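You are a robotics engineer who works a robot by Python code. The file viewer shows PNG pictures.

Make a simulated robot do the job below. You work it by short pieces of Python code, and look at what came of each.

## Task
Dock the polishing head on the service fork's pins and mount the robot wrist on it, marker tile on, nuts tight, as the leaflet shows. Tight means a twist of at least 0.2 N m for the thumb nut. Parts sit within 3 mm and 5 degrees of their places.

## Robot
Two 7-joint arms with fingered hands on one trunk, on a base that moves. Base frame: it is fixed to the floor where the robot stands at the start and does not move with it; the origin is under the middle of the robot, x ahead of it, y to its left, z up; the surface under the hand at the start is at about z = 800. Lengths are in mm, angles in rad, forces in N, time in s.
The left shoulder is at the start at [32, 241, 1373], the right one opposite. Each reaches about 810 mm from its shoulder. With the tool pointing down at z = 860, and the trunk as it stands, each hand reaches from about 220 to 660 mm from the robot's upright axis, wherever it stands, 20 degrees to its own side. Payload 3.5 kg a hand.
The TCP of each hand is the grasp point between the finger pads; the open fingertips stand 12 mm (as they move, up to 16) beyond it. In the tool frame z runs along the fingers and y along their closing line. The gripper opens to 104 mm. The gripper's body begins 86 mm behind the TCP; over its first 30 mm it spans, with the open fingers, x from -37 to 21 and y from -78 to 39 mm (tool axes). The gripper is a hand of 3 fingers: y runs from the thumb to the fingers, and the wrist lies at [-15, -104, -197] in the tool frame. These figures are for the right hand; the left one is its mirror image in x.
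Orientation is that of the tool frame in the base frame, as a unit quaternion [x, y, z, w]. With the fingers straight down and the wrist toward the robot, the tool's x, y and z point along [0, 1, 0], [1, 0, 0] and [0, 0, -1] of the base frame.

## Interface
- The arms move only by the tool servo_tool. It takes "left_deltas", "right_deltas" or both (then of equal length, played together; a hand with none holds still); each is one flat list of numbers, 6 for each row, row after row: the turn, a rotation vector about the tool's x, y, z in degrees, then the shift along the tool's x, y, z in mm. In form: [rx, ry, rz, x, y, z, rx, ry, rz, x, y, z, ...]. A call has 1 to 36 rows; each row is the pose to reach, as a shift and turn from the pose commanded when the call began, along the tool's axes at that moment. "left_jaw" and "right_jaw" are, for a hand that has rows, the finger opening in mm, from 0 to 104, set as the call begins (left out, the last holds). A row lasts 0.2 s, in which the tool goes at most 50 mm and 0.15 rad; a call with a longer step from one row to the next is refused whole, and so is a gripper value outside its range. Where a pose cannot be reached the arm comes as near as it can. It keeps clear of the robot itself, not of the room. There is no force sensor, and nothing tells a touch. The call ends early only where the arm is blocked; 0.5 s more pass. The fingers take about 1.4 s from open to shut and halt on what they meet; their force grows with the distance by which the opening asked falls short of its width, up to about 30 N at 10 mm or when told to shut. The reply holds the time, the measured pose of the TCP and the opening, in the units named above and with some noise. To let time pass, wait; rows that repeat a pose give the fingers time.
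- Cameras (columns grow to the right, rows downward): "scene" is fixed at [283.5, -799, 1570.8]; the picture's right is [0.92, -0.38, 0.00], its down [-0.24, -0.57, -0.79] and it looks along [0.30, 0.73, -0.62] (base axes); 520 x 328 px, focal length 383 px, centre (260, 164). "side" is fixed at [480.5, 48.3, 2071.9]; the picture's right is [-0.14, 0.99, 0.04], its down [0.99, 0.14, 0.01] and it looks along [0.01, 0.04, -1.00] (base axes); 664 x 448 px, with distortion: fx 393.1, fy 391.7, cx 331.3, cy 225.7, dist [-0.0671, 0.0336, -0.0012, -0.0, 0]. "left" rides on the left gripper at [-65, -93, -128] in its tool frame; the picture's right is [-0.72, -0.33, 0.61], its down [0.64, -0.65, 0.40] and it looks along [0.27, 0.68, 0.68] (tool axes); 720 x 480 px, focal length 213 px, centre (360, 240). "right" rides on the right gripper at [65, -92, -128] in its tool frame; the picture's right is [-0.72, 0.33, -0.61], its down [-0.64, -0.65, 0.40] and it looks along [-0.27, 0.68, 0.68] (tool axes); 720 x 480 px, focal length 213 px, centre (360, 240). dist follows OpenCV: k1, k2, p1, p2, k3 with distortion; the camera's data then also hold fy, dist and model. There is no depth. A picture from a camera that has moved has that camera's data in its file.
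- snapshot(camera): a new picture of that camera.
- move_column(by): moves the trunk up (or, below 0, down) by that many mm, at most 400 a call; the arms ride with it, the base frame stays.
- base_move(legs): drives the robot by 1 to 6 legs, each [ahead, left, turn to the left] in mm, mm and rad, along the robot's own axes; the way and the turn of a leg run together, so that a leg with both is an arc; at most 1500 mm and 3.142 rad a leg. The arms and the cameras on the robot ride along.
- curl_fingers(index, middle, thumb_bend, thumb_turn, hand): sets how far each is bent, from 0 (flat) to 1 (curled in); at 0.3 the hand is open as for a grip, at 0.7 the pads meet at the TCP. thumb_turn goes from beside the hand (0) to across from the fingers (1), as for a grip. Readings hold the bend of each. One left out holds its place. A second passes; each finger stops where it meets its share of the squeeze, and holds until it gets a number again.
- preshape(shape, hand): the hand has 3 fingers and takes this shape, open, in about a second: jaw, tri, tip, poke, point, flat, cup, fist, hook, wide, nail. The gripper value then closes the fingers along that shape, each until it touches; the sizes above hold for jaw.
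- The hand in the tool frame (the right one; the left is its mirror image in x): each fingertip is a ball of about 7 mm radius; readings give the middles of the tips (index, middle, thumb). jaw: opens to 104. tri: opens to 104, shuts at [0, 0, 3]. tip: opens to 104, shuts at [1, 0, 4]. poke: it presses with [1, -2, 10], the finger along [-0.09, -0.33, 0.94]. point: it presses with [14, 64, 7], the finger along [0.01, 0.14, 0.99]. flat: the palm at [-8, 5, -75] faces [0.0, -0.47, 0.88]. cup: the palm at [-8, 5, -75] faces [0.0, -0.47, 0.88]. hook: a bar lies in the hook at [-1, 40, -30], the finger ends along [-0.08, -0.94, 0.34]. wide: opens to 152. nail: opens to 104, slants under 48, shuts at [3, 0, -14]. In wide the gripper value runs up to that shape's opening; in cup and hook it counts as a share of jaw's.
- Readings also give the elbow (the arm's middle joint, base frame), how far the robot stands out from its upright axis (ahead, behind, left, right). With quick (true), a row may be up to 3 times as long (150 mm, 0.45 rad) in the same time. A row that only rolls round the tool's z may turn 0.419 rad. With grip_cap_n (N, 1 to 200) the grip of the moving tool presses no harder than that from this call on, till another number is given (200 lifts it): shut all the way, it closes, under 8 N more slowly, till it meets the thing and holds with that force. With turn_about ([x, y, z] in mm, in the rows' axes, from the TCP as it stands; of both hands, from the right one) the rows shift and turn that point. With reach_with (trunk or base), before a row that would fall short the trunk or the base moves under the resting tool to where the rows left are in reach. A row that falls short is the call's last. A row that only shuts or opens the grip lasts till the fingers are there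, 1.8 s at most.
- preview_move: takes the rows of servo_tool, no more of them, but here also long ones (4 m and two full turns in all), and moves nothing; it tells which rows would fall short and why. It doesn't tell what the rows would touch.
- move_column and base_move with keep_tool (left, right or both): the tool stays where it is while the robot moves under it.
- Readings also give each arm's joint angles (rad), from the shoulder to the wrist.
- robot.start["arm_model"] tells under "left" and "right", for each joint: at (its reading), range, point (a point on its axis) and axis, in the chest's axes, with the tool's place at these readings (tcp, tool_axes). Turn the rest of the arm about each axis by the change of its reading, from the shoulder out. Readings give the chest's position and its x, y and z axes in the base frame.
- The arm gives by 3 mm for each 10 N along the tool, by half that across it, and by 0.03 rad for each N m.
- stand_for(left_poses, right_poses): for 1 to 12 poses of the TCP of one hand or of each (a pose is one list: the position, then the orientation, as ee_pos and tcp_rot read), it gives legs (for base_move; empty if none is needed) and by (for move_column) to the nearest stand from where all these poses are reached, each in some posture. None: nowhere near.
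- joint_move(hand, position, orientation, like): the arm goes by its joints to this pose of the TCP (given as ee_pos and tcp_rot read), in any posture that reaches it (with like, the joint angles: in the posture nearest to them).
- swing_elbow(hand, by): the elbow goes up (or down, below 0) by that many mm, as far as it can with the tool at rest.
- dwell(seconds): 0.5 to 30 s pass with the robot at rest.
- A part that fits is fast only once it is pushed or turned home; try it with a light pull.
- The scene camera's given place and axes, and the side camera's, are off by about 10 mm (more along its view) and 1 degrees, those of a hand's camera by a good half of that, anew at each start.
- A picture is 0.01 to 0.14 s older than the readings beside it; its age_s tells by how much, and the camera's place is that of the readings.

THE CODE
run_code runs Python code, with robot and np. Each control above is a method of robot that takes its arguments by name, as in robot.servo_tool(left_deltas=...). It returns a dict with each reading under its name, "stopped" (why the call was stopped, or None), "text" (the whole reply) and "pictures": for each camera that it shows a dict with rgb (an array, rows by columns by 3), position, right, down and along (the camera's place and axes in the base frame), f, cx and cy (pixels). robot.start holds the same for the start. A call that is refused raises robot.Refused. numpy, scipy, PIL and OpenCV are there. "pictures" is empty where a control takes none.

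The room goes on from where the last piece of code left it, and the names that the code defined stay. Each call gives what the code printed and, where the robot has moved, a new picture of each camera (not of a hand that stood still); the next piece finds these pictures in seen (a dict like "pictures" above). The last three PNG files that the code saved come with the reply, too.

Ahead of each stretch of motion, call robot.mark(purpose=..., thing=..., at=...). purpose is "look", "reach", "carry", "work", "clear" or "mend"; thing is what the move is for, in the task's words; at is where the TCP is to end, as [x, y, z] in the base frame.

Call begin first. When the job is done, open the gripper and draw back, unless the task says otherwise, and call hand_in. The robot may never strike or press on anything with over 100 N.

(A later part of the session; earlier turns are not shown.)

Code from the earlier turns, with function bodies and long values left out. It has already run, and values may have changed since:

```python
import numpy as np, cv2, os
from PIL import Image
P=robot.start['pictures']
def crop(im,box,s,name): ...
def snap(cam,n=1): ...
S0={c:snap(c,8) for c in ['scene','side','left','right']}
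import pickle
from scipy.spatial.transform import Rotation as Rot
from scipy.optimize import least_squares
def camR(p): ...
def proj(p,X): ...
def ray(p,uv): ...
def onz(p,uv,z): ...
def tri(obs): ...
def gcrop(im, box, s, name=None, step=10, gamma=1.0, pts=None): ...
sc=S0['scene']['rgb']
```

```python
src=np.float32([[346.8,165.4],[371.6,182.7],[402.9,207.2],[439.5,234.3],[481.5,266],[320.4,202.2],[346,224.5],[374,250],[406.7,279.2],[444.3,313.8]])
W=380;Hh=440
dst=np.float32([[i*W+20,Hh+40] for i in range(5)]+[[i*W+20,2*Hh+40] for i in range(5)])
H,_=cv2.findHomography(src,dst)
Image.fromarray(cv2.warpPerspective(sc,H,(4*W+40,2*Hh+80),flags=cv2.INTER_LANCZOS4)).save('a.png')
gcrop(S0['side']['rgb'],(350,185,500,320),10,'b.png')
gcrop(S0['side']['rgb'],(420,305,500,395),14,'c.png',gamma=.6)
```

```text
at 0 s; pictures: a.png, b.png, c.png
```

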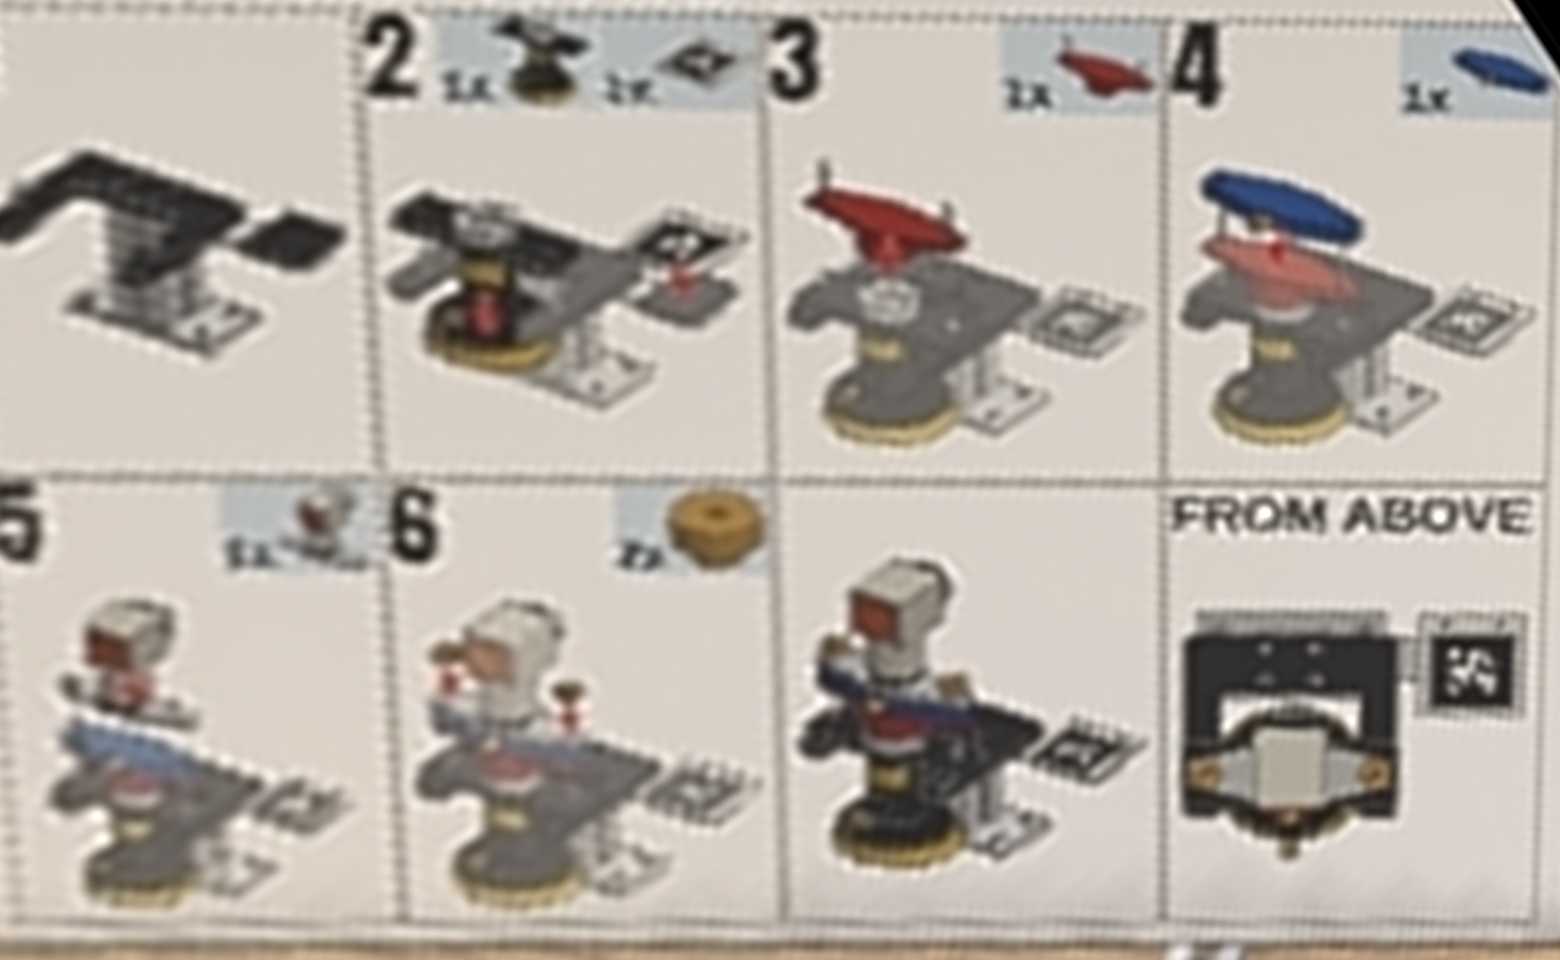

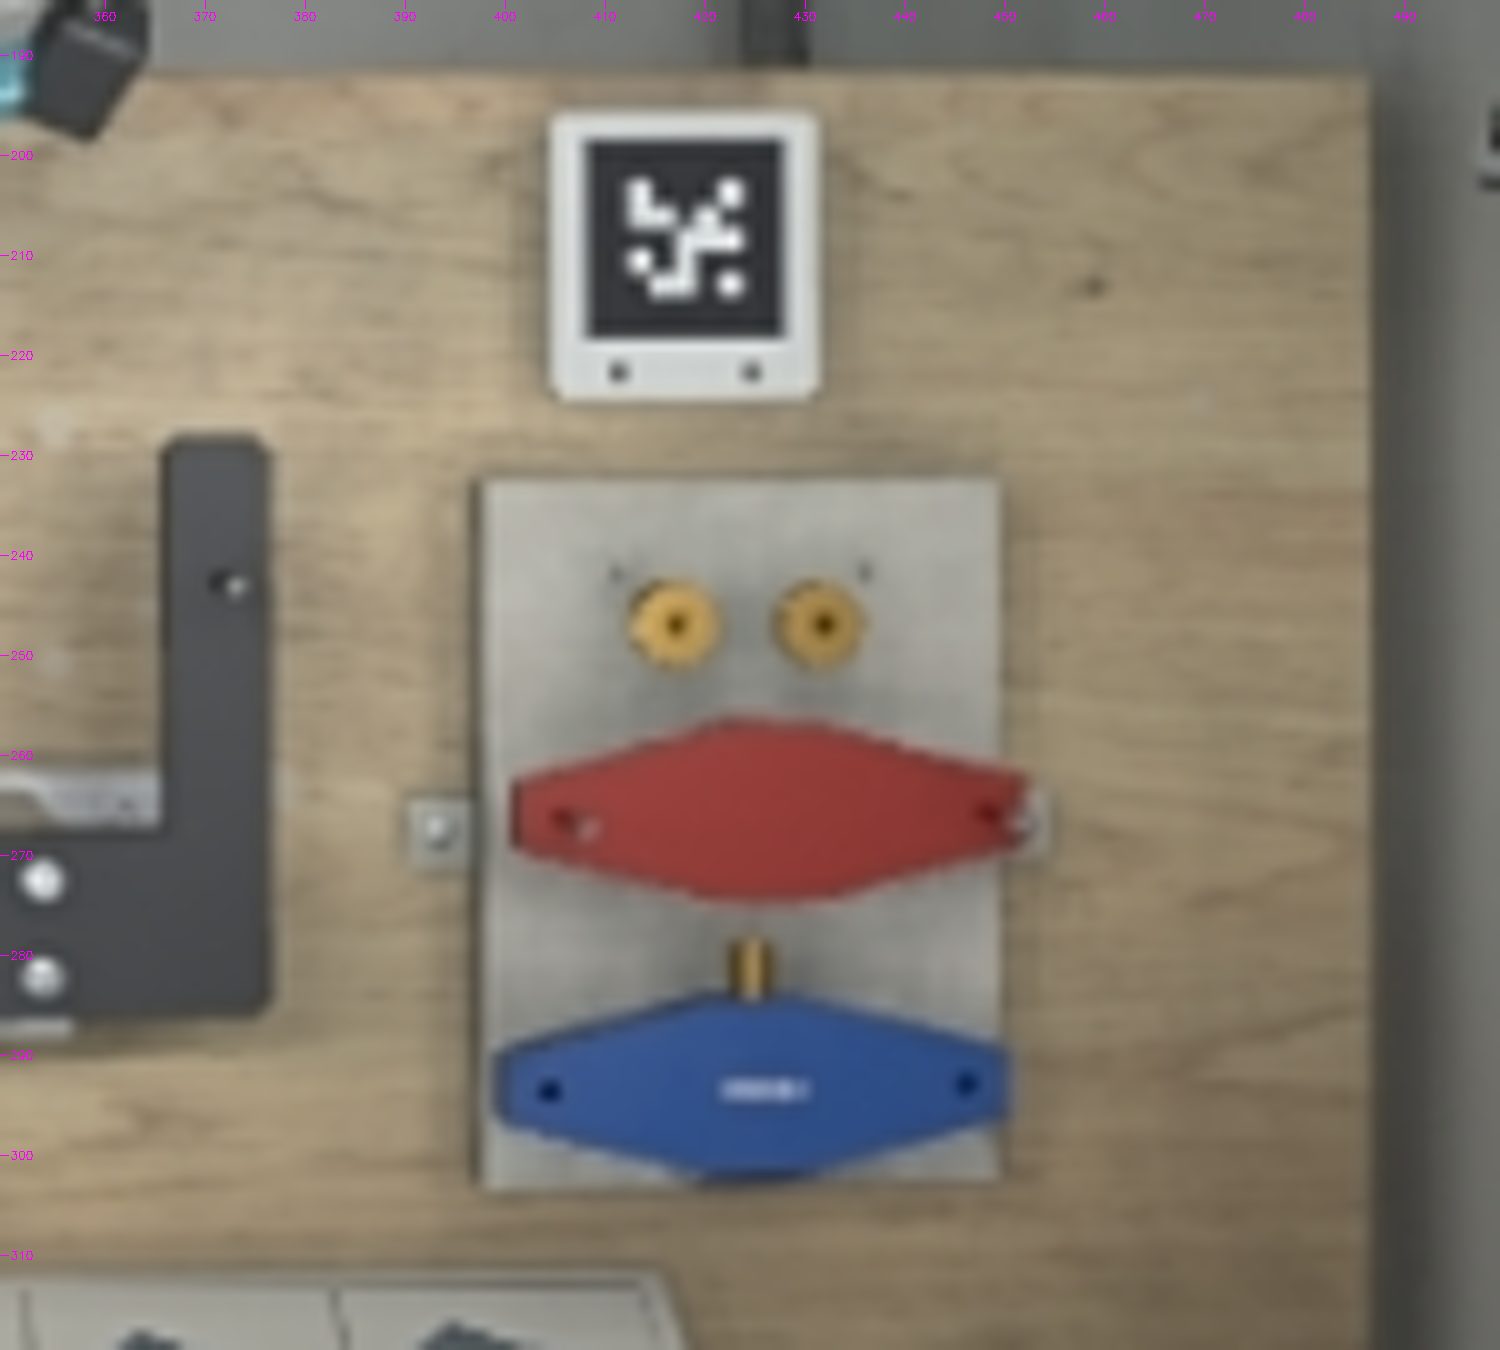

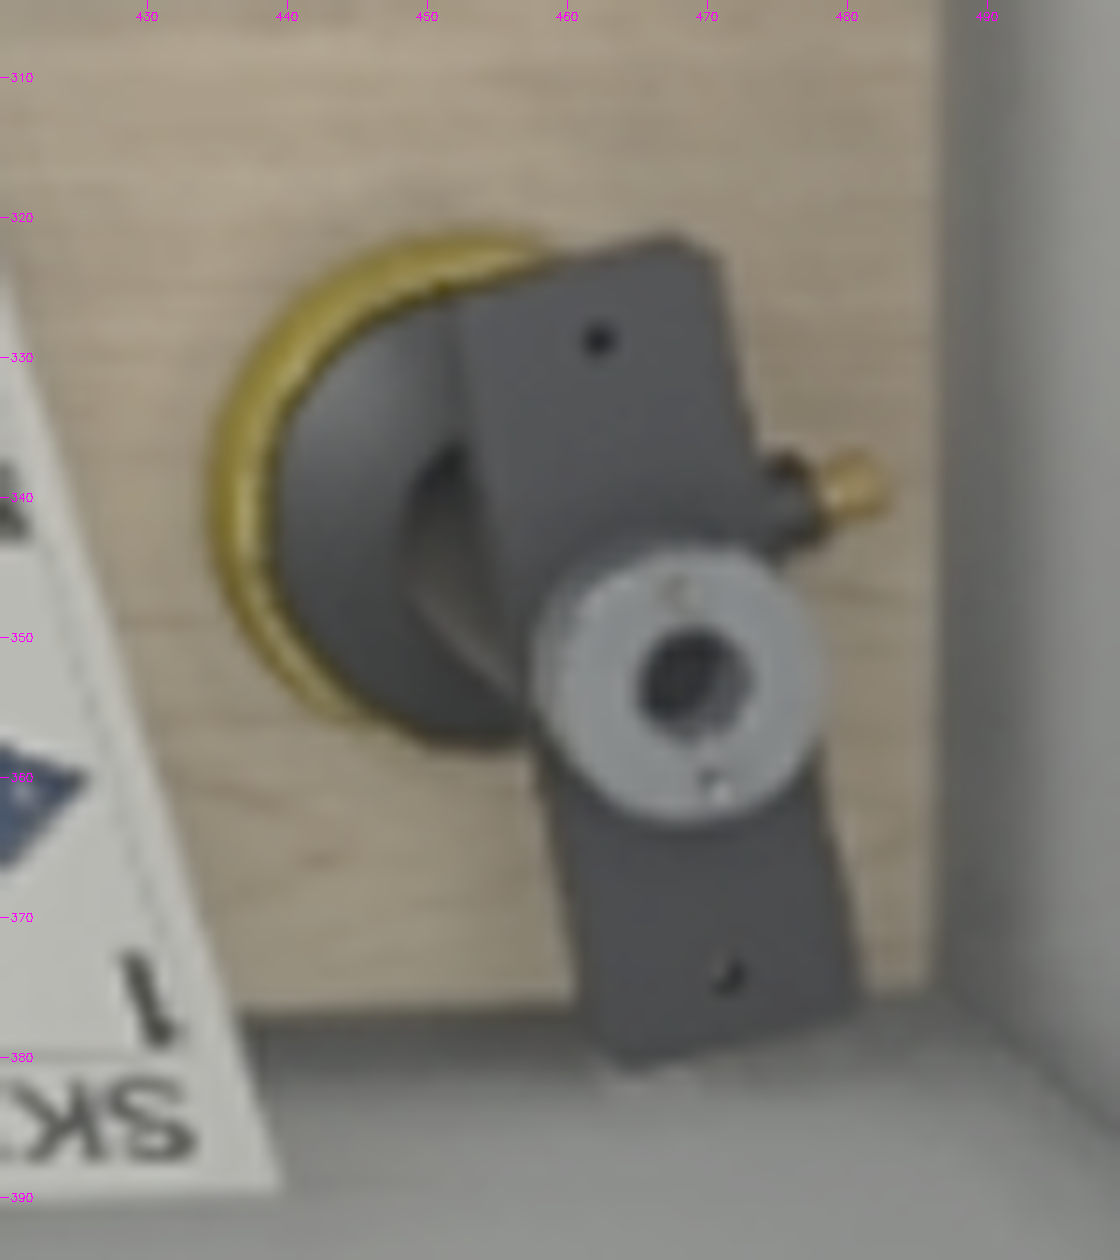

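```python
gcrop(S0['side']['rgb'],(220,195,385,300),9,'a.png')
gcrop(S0['right']['rgb'],(0,110,190,310),7,'b.png',gamma=.8)
gcrop(S0['right']['rgb'],(70,20,190,140),11,'c.png',gamma=.55)
```

```text
at 0 s; pictures: a.png, b.png, c.png
```

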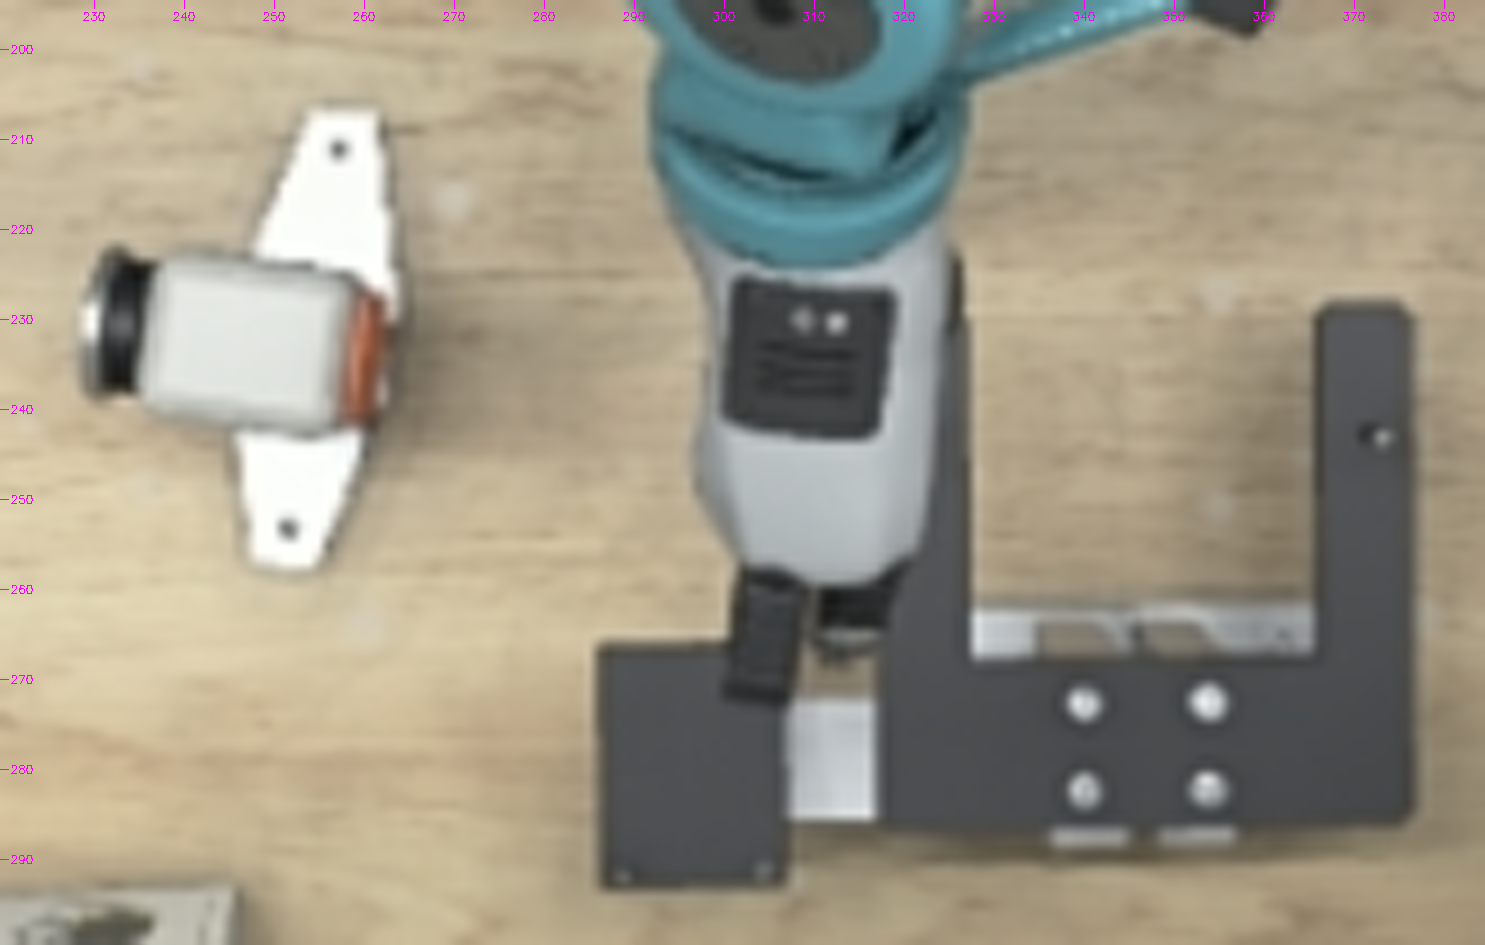

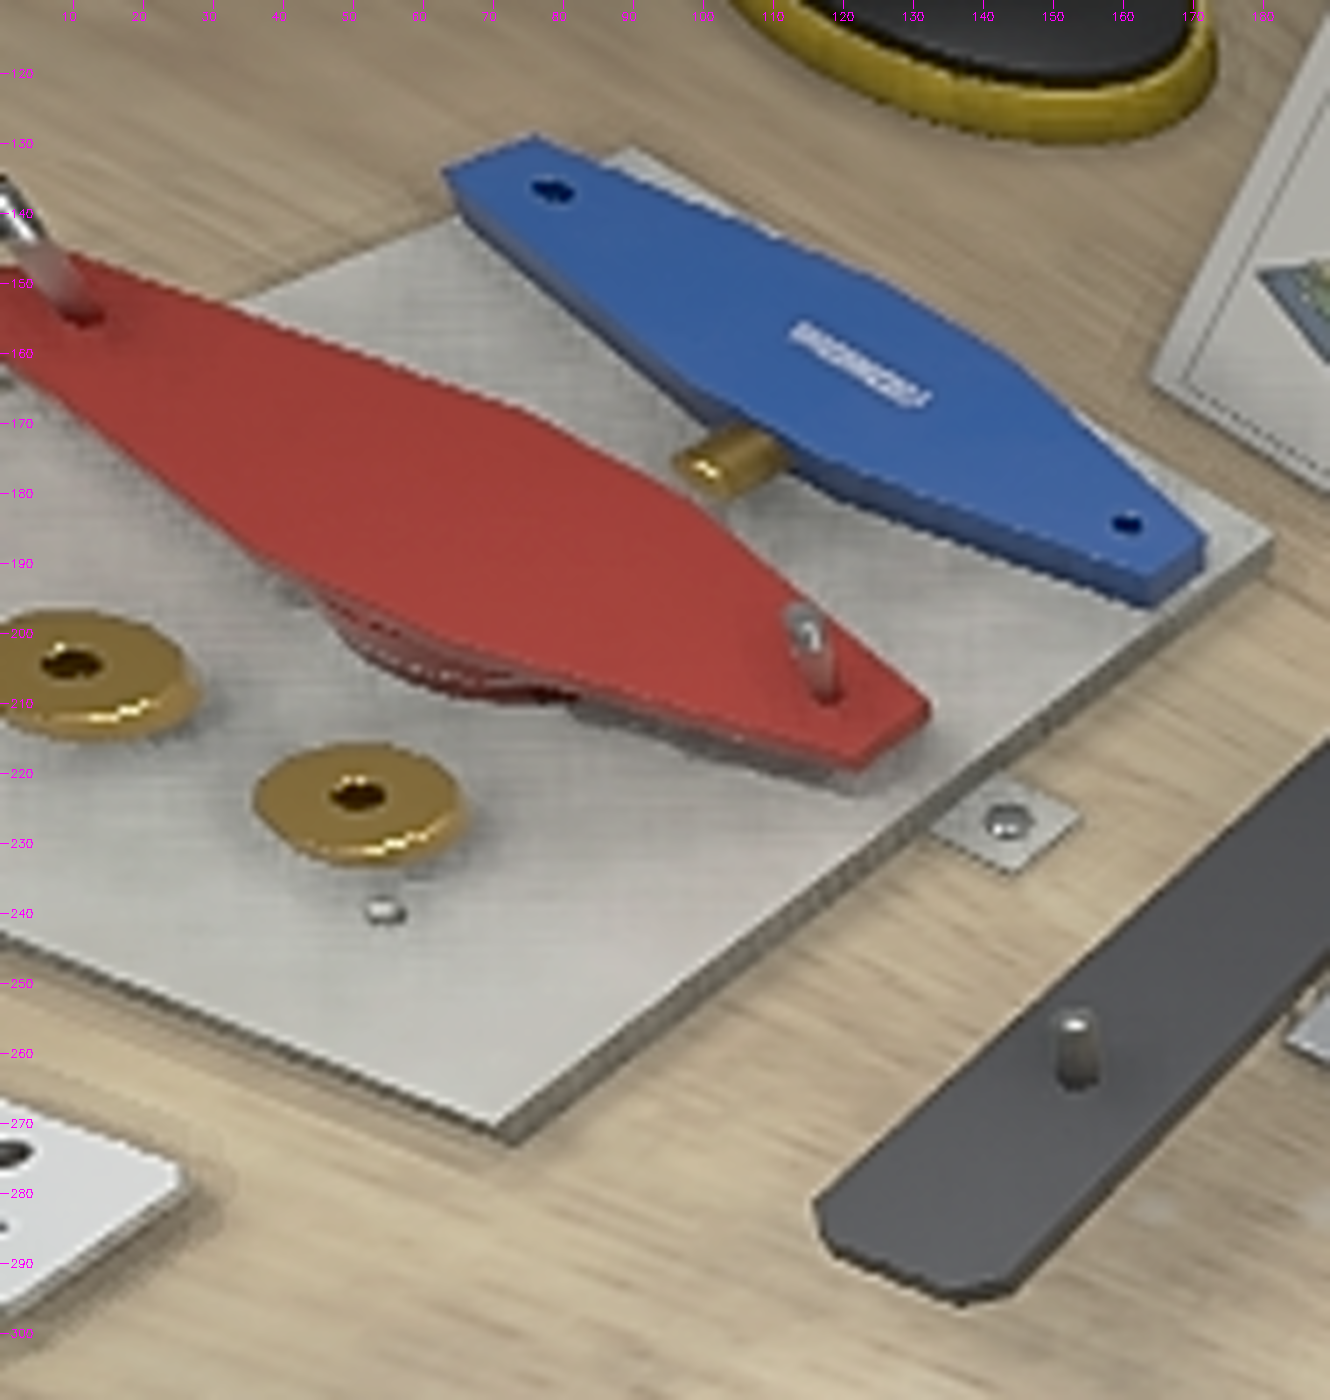

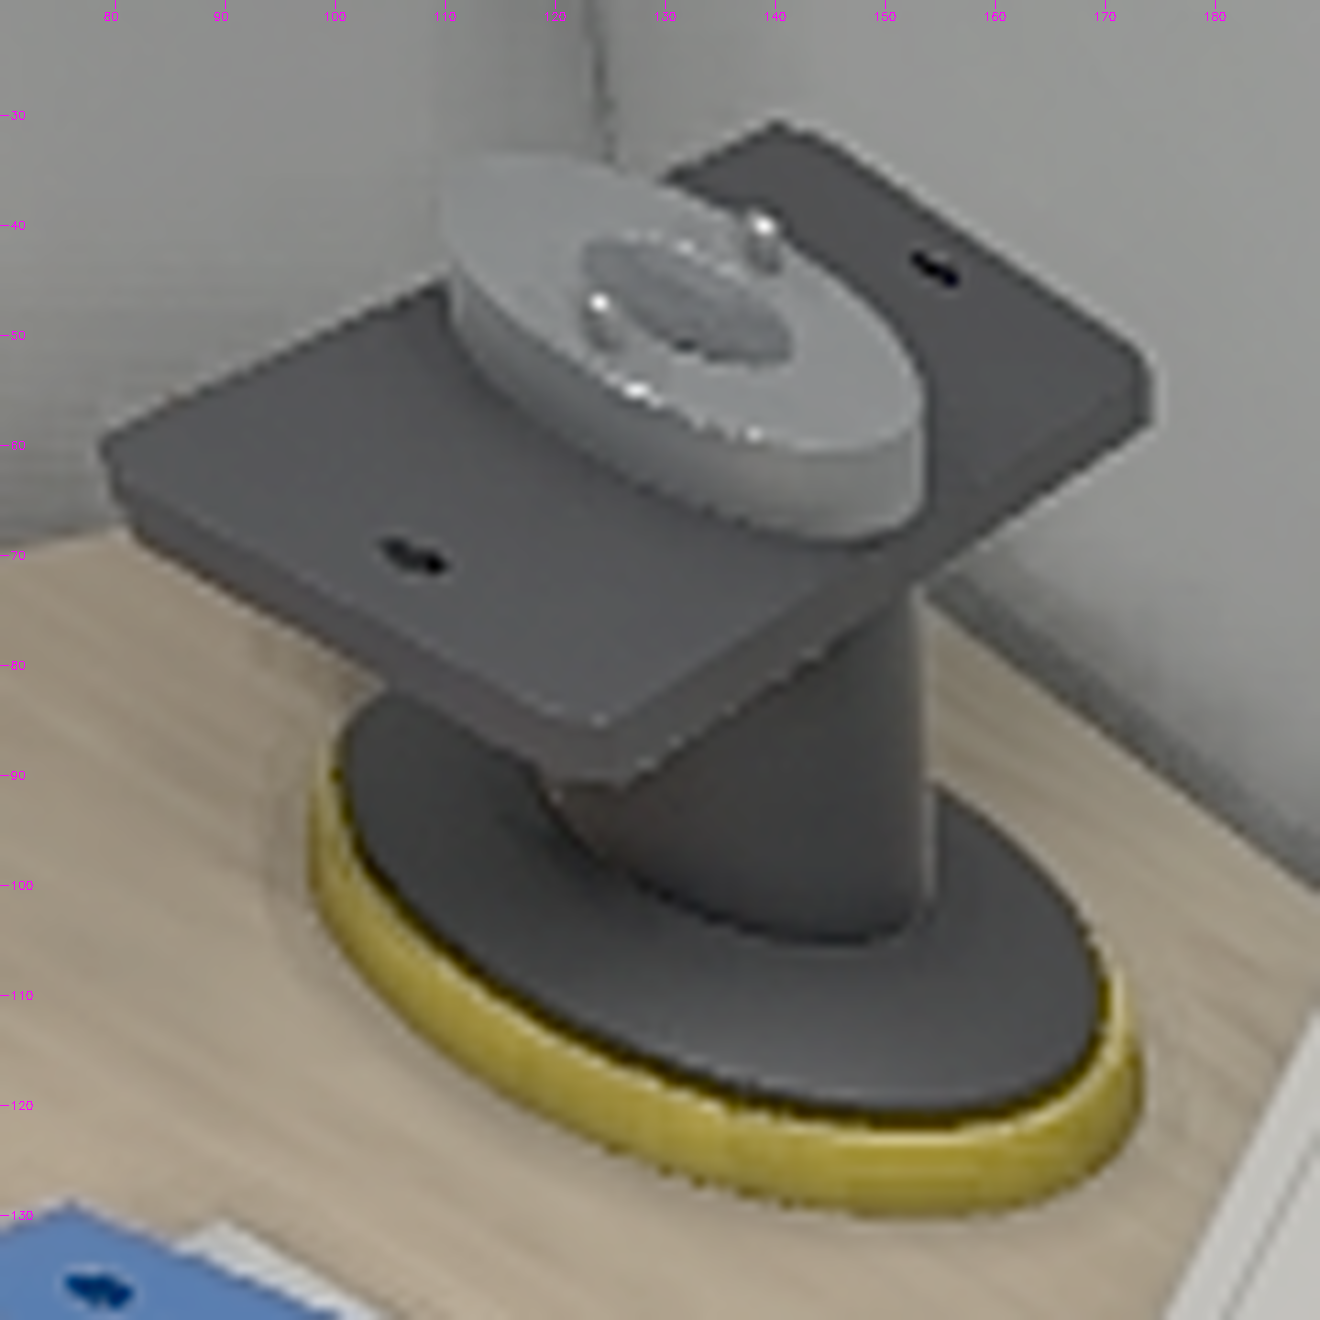

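```python
gcrop(S0['right']['rgb'],(110,190,340,345),6,'a.png',gamma=.8)
gcrop(S0['left']['rgb'],(375,180,540,305),9,'b.png')
gcrop(S0['left']['rgb'],(440,20,680,190),6,'c.png',gamma=.8)
```

```text
at 0 s; pictures: a.png, b.png, c.png
```

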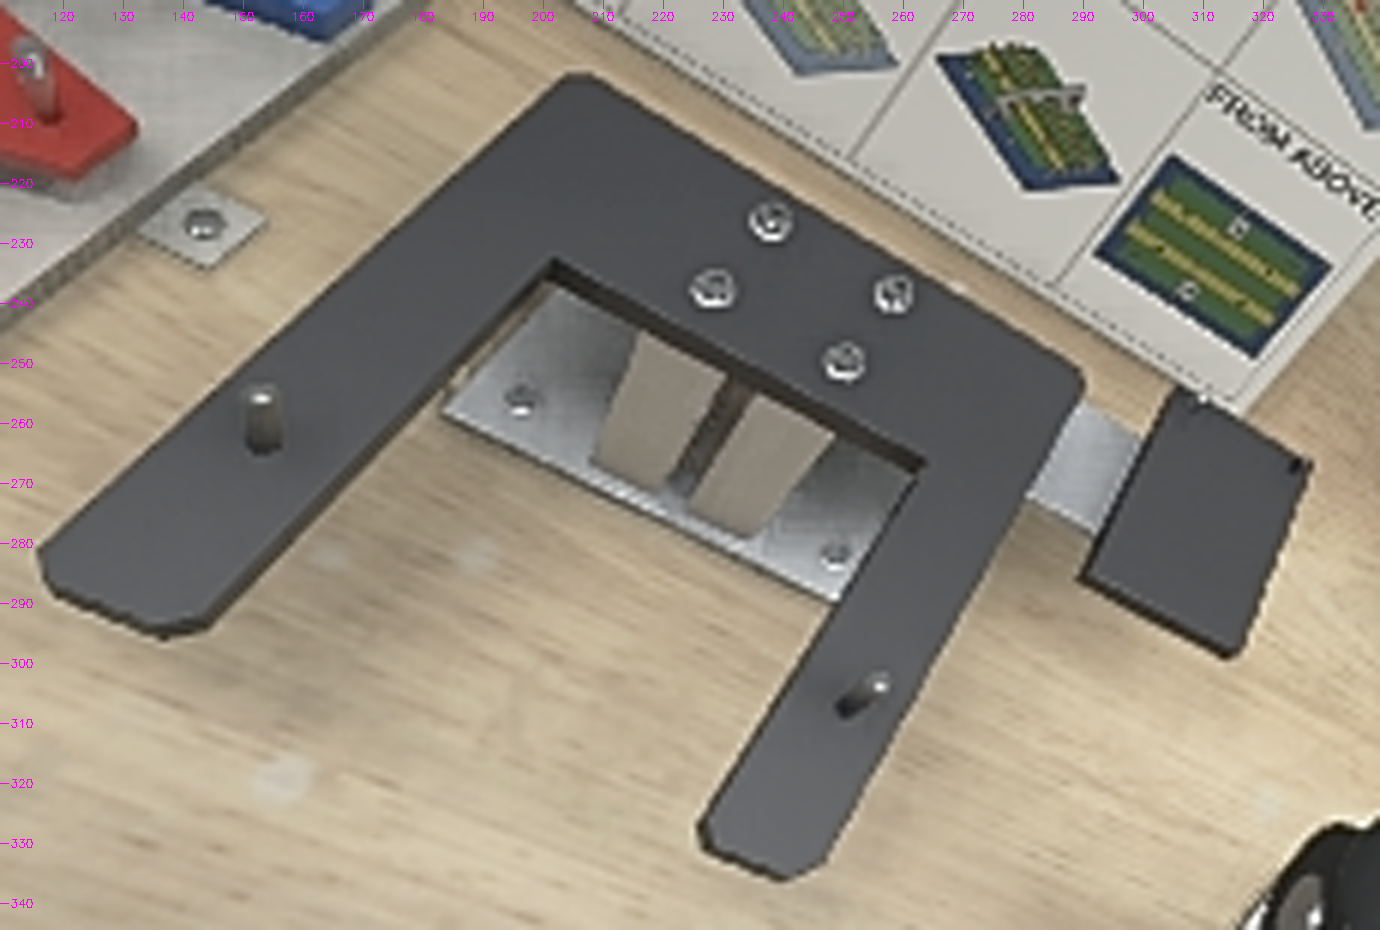

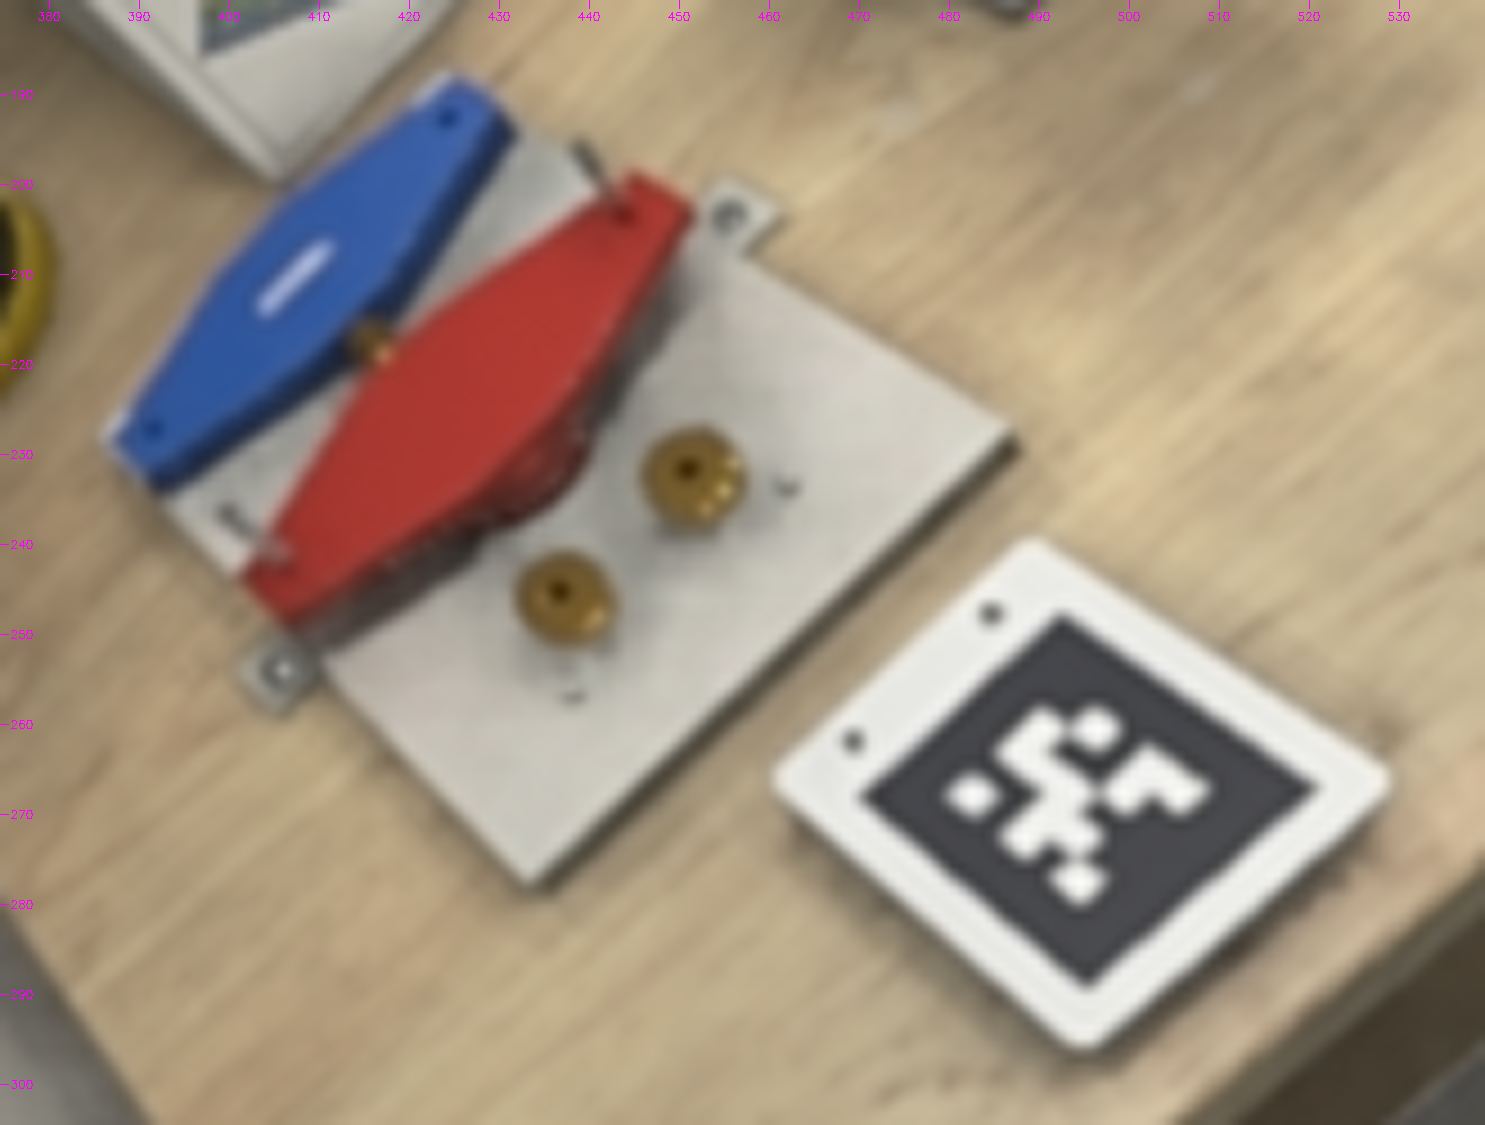

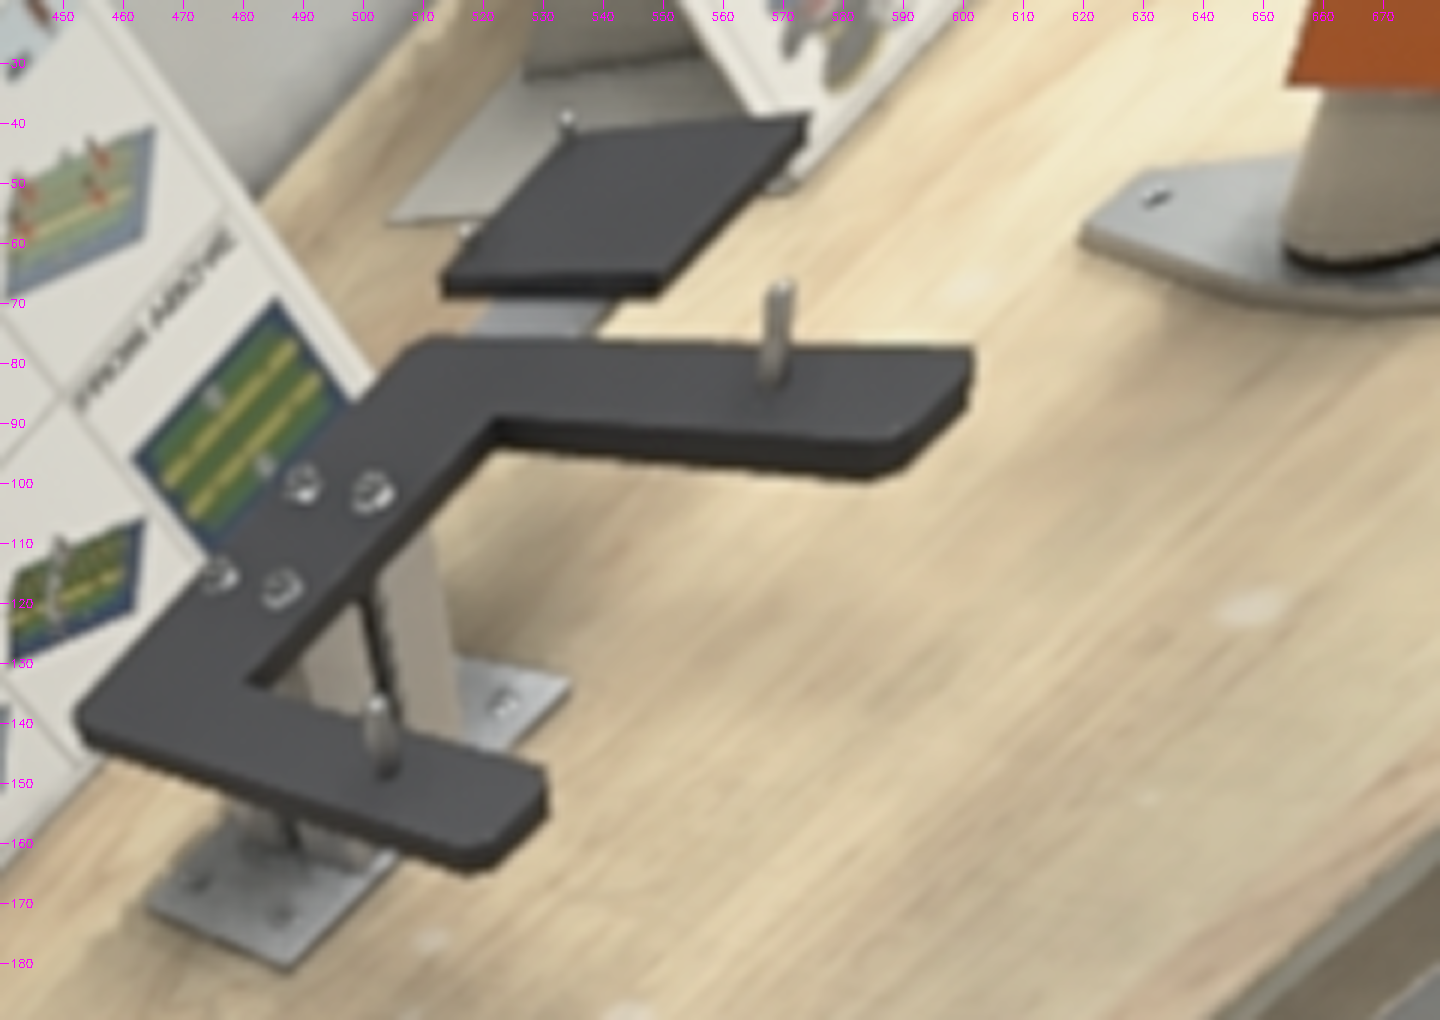

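```python
SH={}  # shots: name-> (cam, picture dict)
for c in S0: SH[c+'0']=(c,S0[c])
OBS=[]
def add(shot,org,s,d,sig=0.5):
    for k,(X,Y) in d.items():
        OBS[:]=[o for o in OBS if not(o[0]==shot and o[1]==k)]
        OBS.append((shot,k,np.array([org[0]+X/s-.5,org[1]+Y/s-.5]),sig))
add('side0',(350,185),10,dict(tileR=(619,372),tileL=(752,372),tNR=(585,138),tNL=(785,138),tFR=(585,338),tFL=(785,338),
 trNR=(482,480),trNL=(1001,479),trFR=(483,1190),trFL=(1003,1181),nutR=(677,624),nutL=(824,624),tpR=(617,574),tpL=(865,573),trS=(437,828),
 rbR=(563,820),rtR=(586,828),rbL=(988,814),rtL=(1020,822),blR=(550,1091),blL=(966,1084),pbL=(220,582),ptL=(236,586)),.3)
add('side0',(220,195),9,dict(sNR=(1084,703),sNL=(1208,702),sFR=(1084,790),sFL=(1208,789),icR=(972,659),icL=(1314,655),shNR=(597,645),shFR=(600,888),shFL=(788,887),
 spR=(624,877),spL=(764,870),wN=(339,149),wF=(289,529),d1=(1218,293),d2=(1216,505),d3=(452,200),d4=(365,625),d5=(138,68)),.3)
add('side0',(420,305),14,dict(hN=(598,340),hF=(728,976),hC=(695,684),hpF=(718,788),hpN=(681,592)),.3)
add('right0',(0,110),7,dict(blL=(552,190),blR=(1127,524),rbL=(82,314),rbR=(826,692),rtR=(803,615),nutL=(72,663),nutR=(358,795),tpR=(384,910),trNR=(495,1125),trFR=(1272,535),trFL=(632,147),trS=(1008,822),pbL=(1077,1078),ptL=(1075,1020),tileR=(5,1153)))
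add('right0',(70,20),11,dict(hN=(413,556),hF=(935,268),hC=(686,303),hpN=(600,302),hpF=(763,226)))
add('right0',(110,190),6,dict(sFL=(770,221),sFR=(893,294),sNL=(712,289),sNR=(844,361),icL=(555,258),icR=(927,463),pbR=(848,708),ptR=(879,684),shNL=(1085,573),shNR=(1237,651),shFR=(1313,465),d1=(282,779),d2=(474,556),spL=(1203,398),spR=(1298,460)))
add('right0',(100,180),5,dict(wN=(995,1116),d3=(727,990)))
add('left0',(375,180),9,dict(blR=(447,118),blL=(153,430),rbR=(623,213),rtR=(582,150),rbL=(283,560),rtL=(226,513),nutR=(688,468),nutL=(560,592),tpR=(787,487),tpL=(572,695),trNR=(1012,430),trNL=(530,880),trS=(730,216),tileR=(991,613),tileL=(853,741),tFR=(1063,612),tFL=(860,796),tNR=(1320,788),tNL=(1087,989)))
add('left0',(440,20),6,dict(sFR=(302,485),sNR=(372,493),sFL=(218,576),sNL=(281,589),icR=(495,418),icL=(245,682),pbR=(771,383),ptR=(782,287),pbL=(386,768),ptL=(376,704),shFL=(442,272),shNL=(655,275),shNR=(808,115),spR=(568,120),spL=(466,231),wF=(1157,198),d3=(1250,609),d2=(431,941),d4=(962,288)))
add('scene0',(130,40),7,dict(tileL=(268,592),tileR=(301,633),trNL=(282,520),trNR=(406,675),tpL=(361,536),tpR=(421,607),nutL=(402,520),blL=(617,401),rbL=(461,408),rtL=(458,360),pbL=(503,510),ptL=(500,458),pbR=(653,672),ptR=(648,612),sNL=(735,514),sFL=(787,496),sNR=(777,554),sFR=(832,540),wN=(694,1326),wF=(1023,1220),d3=(583,1131),d4=(1065,1165),d5=(688,1260),d1=(484,852),d2=(630,800),hC=(836,141),shNL=(850,690),shNR=(925,762),shFR=(1088,705)))
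PL=[['d1','d2','d3','d4','d5'],['sNR','sNL','sFR','sFL'],['icR','icL','pbL','pbR'],['ptL','ptR'],['shNR','shNL','shFR','shFL'],['spL','spR'],['tileR','tileL','tNR','tNL','tFR','tFL'],['trNR','trNL','trFR','trFL'],['nutR','nutL'],['rbR','rbL'],['rtR','rtL'],['blR','blL'],['wN','wF'],['hN','hF'],['hpN','hpF'],['tpR','tpL']]
CAL={c:np.zeros(6) for c in ['scene','side','left','right']}
def corr(p,d):
    R=camR(p); q=dict(p)
    U,_,Vt=np.linalg.svd(R); R=U@Vt
    q['position']=np.array(p['position'])+d[3:]@R
    R2=Rot.from_rotvec(d[:3]).as_matrix().T@R
    q['right'],q['down'],q['along']=R2
    return q
PT={}; SHD={}
def cam(shot):
    c,p=SH[shot]; return corr(p,CAL[c]+SHD.get(shot,np.zeros(6)))
def BA(verbose=True,extra=None):
    from collections import Counter
    cnt=Counter(o[1] for o in OBS); names=[k for k in cnt if cnt[k]>=2]
    obs=[o for o in OBS if o[1] in names]
    for k in names:
        if k not in PT: PT[k]=tri([(cam(o[0]),o[2]) for o in obs if o[1]==k])[0]
    cs=list(CAL); hs=[s for s in SH if SH[s][0] in('left','right') and any(o[0]==s for o in obs)]
    shots=[s for s in SH if any(o[0]==s for o in obs)]
    idx={k:i for i,k in enumerate(names)}
    by={s:([idx[o[1]] for o in obs if o[0]==s],np.array([o[2] for o in obs if o[0]==s]),np.array([o[3] for o in obs if o[0]==s])) for s in shots}
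    x0=np.concatenate([CAL[c] for c in cs]+[SHD.get(s,np.zeros(6)) for s in hs]+[PT[k] for k in names])
    n0=6*(len(cs)+len(hs))
    def f(x):
        X=x[n0:].reshape(-1,3); r=[]
        for s in shots:
            c,p=SH[s]; d=x[6*cs.index(c):6*cs.index(c)+6].copy()
            if s in hs: j=len(cs)+hs.index(s); d=d+x[6*j:6*j+6]
            ii,uv,sg=by[s]; e=((proj(corr(p,d),X[ii])-uv)/sg[:,None]).ravel()
            r.append(np.sign(e)*np.sqrt(8*(np.sqrt(1+e*e/4)-1)))
        for i,c in enumerate(cs):
            sg=np.array([.012]*3+[7,7,14]) if c in('scene','side') else np.array([.007]*3+[4,4,4])
            r.append(x[6*i:6*i+6]/sg)
        for i,s in enumerate(hs):
            j=len(cs)+i; r.append(x[6*j:6*j+6]/np.array([.0015]*3+[.5]*3))
        for g in PL:
            g=[idx[k] for k in g if k in idx]
            if len(g)>1: z=X[g,2]; r.append((z-z.mean())/.3)
        if extra: r.append(extra({k:X[idx[k]] for k in names},{c:x[6*i:6*i+6] for i,c in enumerate(cs)}))
        return np.concatenate(r)
    sol=least_squares(f,x0,x_scale=np.concatenate([np.tile([.002]*3+[1]*3,len(cs)+len(hs)),np.ones(3*len(names))]),max_nfev=25)
    x=sol.x
    for i,c in enumerate(cs): CAL[c]=x[6*i:6*i+6]
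    for i,s in enumerate(hs): j=len(cs)+i; SHD[s]=x[6*j:6*j+6]
    for k in names: PT[k]=x[n0+3*idx[k]:n0+3*idx[k]+3]
    cov=np.linalg.inv(sol.jac.T@sol.jac); sd=np.sqrt(np.diag(cov))
    if verbose:
        print('cost',sol.cost,'n',len(obs))
        for i,c in enumerate(cs): print(c,np.degrees(CAL[c][:3]),CAL[c][3:],'sd',np.degrees(sd[6*i:6*i+3]),sd[6*i+3:6*i+6])
        for o in obs:
            e=proj(cam(o[0]),PT[o[1]])-o[2]
            if np.abs(e).max()>2.5*o[3]: print(' big',o[0],o[1],e)
    return {k:sd[n0+3*idx[k]:n0+3*idx[k]+3] for k in names}
SD=BA()
for k in PT: print(k,PT[k],SD[k])
```

```text
cost 359.8398985137113 n 150
scene [-0.38  0.41  0.13] [-2.38  0.85  6.51] sd [0.2  0.23 0.24] [4.83 4.76 8.72]
side [ 0.07 -0.15  0.4 ] [1.05 0.62 5.07] sd [0.23 0.21 0.22] [4.06 4.17 6.58]
left [-0.65 -0.04 -0.01] [-1.35  2.02  1.22] sd [0.24 0.23 0.2 ] [2.97 3.34 2.89]
right [ 0.22  0.23 -0.02] [3.77 1.19 0.1 ] sd [0.22 0.22 0.2 ] [2.83 2.69 2.78]
 big side0 d3 [26.03 -1.28]
 big side0 d5 [ 0.99 -0.19]
 big scene0 d5 [ 2.05 34.08]
tileR [440.31 351.41 830.82] [3.48 3.49 5.34]
tileL [434.34 394.72 830.81] [3.56 3.68 5.34]
tNR [367.47 330.91 830.79] [3.38 3.41 5.34]
tNL [358.74 394.48 830.81] [3.44 3.65 5.35]
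tFR [430.77 339.62 830.79] [3.51 3.47 5.34]
tFL [422.22 403.04 830.81] [3.55 3.72 5.35]
trNR [480.91 314.67 820.34] [3.57 3.4  5.48]
trNL [458.14 482.26 820.38] [3.74 4.17 5.49]
trFR [707.42 347.3  820.37] [4.75 3.8  5.49]
trFL [684.79 515.95 820.36] [4.77 4.58 5.49]
nutR [517.45 378.95 840.23] [3.72 3.63 5.35]
nutL [511.61 425.53 840.19] [3.75 3.85 5.35]
tpR [504.07 362.74 824.62] [3.69 3.59 5.48]
tpL [493.26 441.52 824.61] [3.79 3.95 5.48]
trS [594.57 317.82 811.57] [4.08 3.57 5.82]
rbR [581.66 345.33 861.69] [3.92 3.52 5.22]
rtR [580.99 344.87 896.07] [3.84 3.47 4.93]
rbL [562.87 478.72 861.69] [3.98 4.14 5.22]
rtL [562.37 478.07 896.06] [3.95 4.08 4.94]
blR [669.44 357.57 845.14] [4.42 3.69 5.43]
blL [650.76 491.03 845.13] [4.45 4.31 5.43]
pbL [518.6  215.39 955.35] [3.34 3.07 4.24]
ptL [518.78 215.22 984.2 ] [3.29 3.02 4.04]
sNR [615.62 137.55 957.06] [3.73 3.2  4.29]
sNL [610.18 176.82 957.01] [3.72 3.16 4.29]
sFR [642.93 141.34 957.02] [3.89 3.24 4.29]
sFL [637.53 180.56 957.07] [3.87 3.2  4.29]
icR [606.17 100.9  955.17] [3.72 3.25 4.25]
icL [591.18 208.49 955.22] [3.66 3.14 4.25]
shNR [618.48 -16.34 949.65] [3.79 3.63 4.34]
shFR [694.64  -6.14 949.7 ] [4.22 3.71 4.34]
shFL [685.94  51.37 949.78] [4.18 3.52 4.35]
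spR [686.58   1.38 961.32] [4.18 3.66 4.42]
spL [680.16  44.54 961.32] [4.11 3.49 4.42]
wN [ 472.72 -138.81  815.25] [3.63 4.29 5.32]
wF [ 607.51 -138.96  815.34] [4.12 4.37 5.32]
d1 [481.15 177.64 806.02] [3.54 3.33 5.34]
d2 [556.84 187.82 806.05] [3.81 3.35 5.34]
d3 [469.32 -15.49 805.89] [3.53 3.73 5.33]
d4 [ 639.91 -108.31  805.99] [4.28 4.3  5.34]
d5 [ 451.72 -210.47  806.15] [3.79 4.92 5.34]
hN [739.28 522.57 933.91] [4.82 4.48 5.12]
hF [872.88 571.64 933.92] [5.82 4.99 5.13]
hC [805.98 547.6  950.  ] [5.3  4.77 5.08]
hpF [824.24 551.95 959.23] [5.4  4.75 4.93]
hpN [784.26 537.75 959.26] [5.1  4.6  4.93]
pbR [538.6   75.08 955.2 ] [3.41 3.26 4.24]
ptR [538.35  74.66 984.17] [3.36 3.22 4.04]
shNL [610.42  41.41 949.64] [3.75 3.43 4.34]
at 0 s; pictures: none, as the robot has not moved
```

```python
OBS[:]=[o for o in OBS if not(o[0]=='side0' and o[1] in('d3','d5'))]
add('side0',(220,195),9,dict(d5=(452,200)),.4)
add('right0',(100,180),5,dict(d5=(920,1040)),.7)
PT.pop('d5');PT.pop('d3')
SD=BA()
for k in PT: print(k,PT[k],SD[k])
def ang(a,b): d=PT[b]-PT[a]; return np.degrees(np.arctan2(d[1],d[0])),np.linalg.norm(d)
for a,b in [('pbR','pbL'),('hN','hF'),('rbR','rbL'),('blR','blL'),('wN','wF'),('tileR','tileL'),('spR','spL'),('hpN','hpF'),('tNR','tNL'),('tNR','tFR'),('nutR','nutL'),('tpR','tpL'),('icR','icL')]: print(a,b,ang(a,b))
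```

```text
cost 37.24242396042167 n 150
scene [-0.61  0.42  0.3 ] [-1.55 -1.7   5.04] sd [0.2  0.23 0.24] [4.82 4.74 8.7 ]
side [ 0.03 -0.34  0.39] [ 2.84 -0.01  1.8 ] sd [0.23 0.21 0.22] [4.05 4.17 6.59]
left [-0.62  0.02 -0.05] [-0.59  2.36  1.59] sd [0.24 0.23 0.2 ] [2.96 3.34 2.89]
right [ 0.16  0.33 -0.09] [4.12 1.58 0.44] sd [0.22 0.22 0.2 ] [2.83 2.68 2.78]
tileR [440.61 350.25 828.68] [3.48 3.49 5.34]
tileL [434.67 393.63 828.66] [3.56 3.68 5.35]
tNR [367.58 329.64 828.64] [3.38 3.4  5.35]
tNL [358.8  393.38 828.66] [3.43 3.64 5.35]
tFR [431.07 338.36 828.64] [3.5  3.46 5.35]
tFL [422.47 401.95 828.66] [3.55 3.71 5.35]
trNR [481.33 313.42 818.06] [3.57 3.4  5.47]
trNL [458.57 481.36 818.08] [3.74 4.16 5.48]
trFR [708.7  346.08 818.07] [4.75 3.8  5.49]
trFL [685.89 515.05 818.06] [4.77 4.58 5.49]
nutR [517.99 377.88 837.98] [3.72 3.62 5.35]
nutL [512.16 424.55 837.94] [3.75 3.84 5.35]
tpR [504.58 361.6  822.38] [3.69 3.59 5.48]
tpL [493.77 440.52 822.36] [3.79 3.95 5.48]
trS [595.41 316.52 809.19] [4.08 3.56 5.82]
rbR [582.45 344.26 859.38] [3.92 3.51 5.22]
rtR [581.76 343.88 893.86] [3.84 3.46 4.93]
rbL [563.61 477.94 859.38] [3.98 4.13 5.22]
rtL [563.12 477.38 893.84] [3.95 4.07 4.94]
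blR [670.66 356.55 842.49] [4.43 3.69 5.43]
blL [651.84 490.36 842.47] [4.45 4.31 5.43]
pbL [519.04 214.09 953.94] [3.34 3.06 4.24]
ptL [519.21 213.99 982.92] [3.29 3.02 4.04]
sNR [616.45 135.98 955.47] [3.74 3.2  4.29]
sNL [610.98 175.39 955.41] [3.72 3.16 4.29]
sFR [643.86 139.77 955.43] [3.89 3.24 4.29]
sFL [638.43 179.13 955.47] [3.87 3.2  4.29]
icR [606.96  99.19 953.75] [3.72 3.25 4.24]
icL [591.84 207.16 953.8 ] [3.66 3.14 4.24]
shNR [619.24 -18.4  948.38] [3.79 3.63 4.34]
shFR [695.7   -8.27 948.43] [4.23 3.71 4.34]
shFL [687.13  49.44 948.49] [4.18 3.52 4.35]
spR [687.86  -0.84 959.72] [4.18 3.66 4.42]
spL [681.38  42.53 959.73] [4.12 3.49 4.42]
wN [ 472.86 -141.45  814.34] [3.62 4.28 5.31]
wF [ 608.14 -141.4   814.39] [4.12 4.37 5.31]
d1 [481.49 175.89 804.11] [3.54 3.33 5.33]
d2 [557.44 186.12 804.12] [3.81 3.35 5.32]
d4 [ 640.81 -111.07  804.1 ] [4.28 4.3  5.33]
hN [740.86 522.56 931.03] [4.83 4.49 5.12]
hF [875.01 571.77 931.04] [5.83 4.99 5.12]
hC [808.04 548.   946.68] [5.32 4.78 5.08]
hpF [826.17 552.09 956.44] [5.41 4.75 4.92]
hpN [786.02 537.84 956.47] [5.11 4.6  4.92]
pbR [539.07  73.43 953.81] [3.4  3.25 4.24]
ptR [538.8   73.08 982.93] [3.36 3.21 4.04]
shNL [611.01  39.66 948.37] [3.75 3.42 4.34]
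d3 [468.48 -16.41 804.08] [3.52 3.7  5.32]
d5 [ 484.67 -100.2   804.07] [3.65 4.12 5.32]
pbR pbL (np.float64(98.1035977997333), np.float64(142.07828567580017))
hN hF (np.float64(20.145400990191465), np.float64(142.89644118906818))
rbR rbL (np.float64(98.02089289381968), np.float64(135.00388661480338))
blR blL (np.float64(98.00518869163461), np.float64(135.12398401712662))
wN wF (np.float64(0.019768116260832216), np.float64(135.28169635558717))
tileR tileL (np.float64(97.80160772218409), np.float64(43.78893530278693))
spR spL (np.float64(98.50751081453426), np.float64(43.85830446224188))
hpN hpF (np.float64(19.531922397770934), np.float64(42.59470278993695))
tNR tNL (np.float64(97.83792277231444), np.float64(64.34254817075288))
tNR tFR (np.float64(7.821010591451437), np.float64(64.08510294400841))
nutR nutL (np.float64(97.12694857868998), np.float64(47.03910607457072))
tpR tpL (np.float64(97.79592199445045), np.float64(79.65616876991493))
icR icL (np.float64(97.97034181643112), np.float64(109.01791705120068))
at 0 s; pictures: none, as the robot has not moved
```

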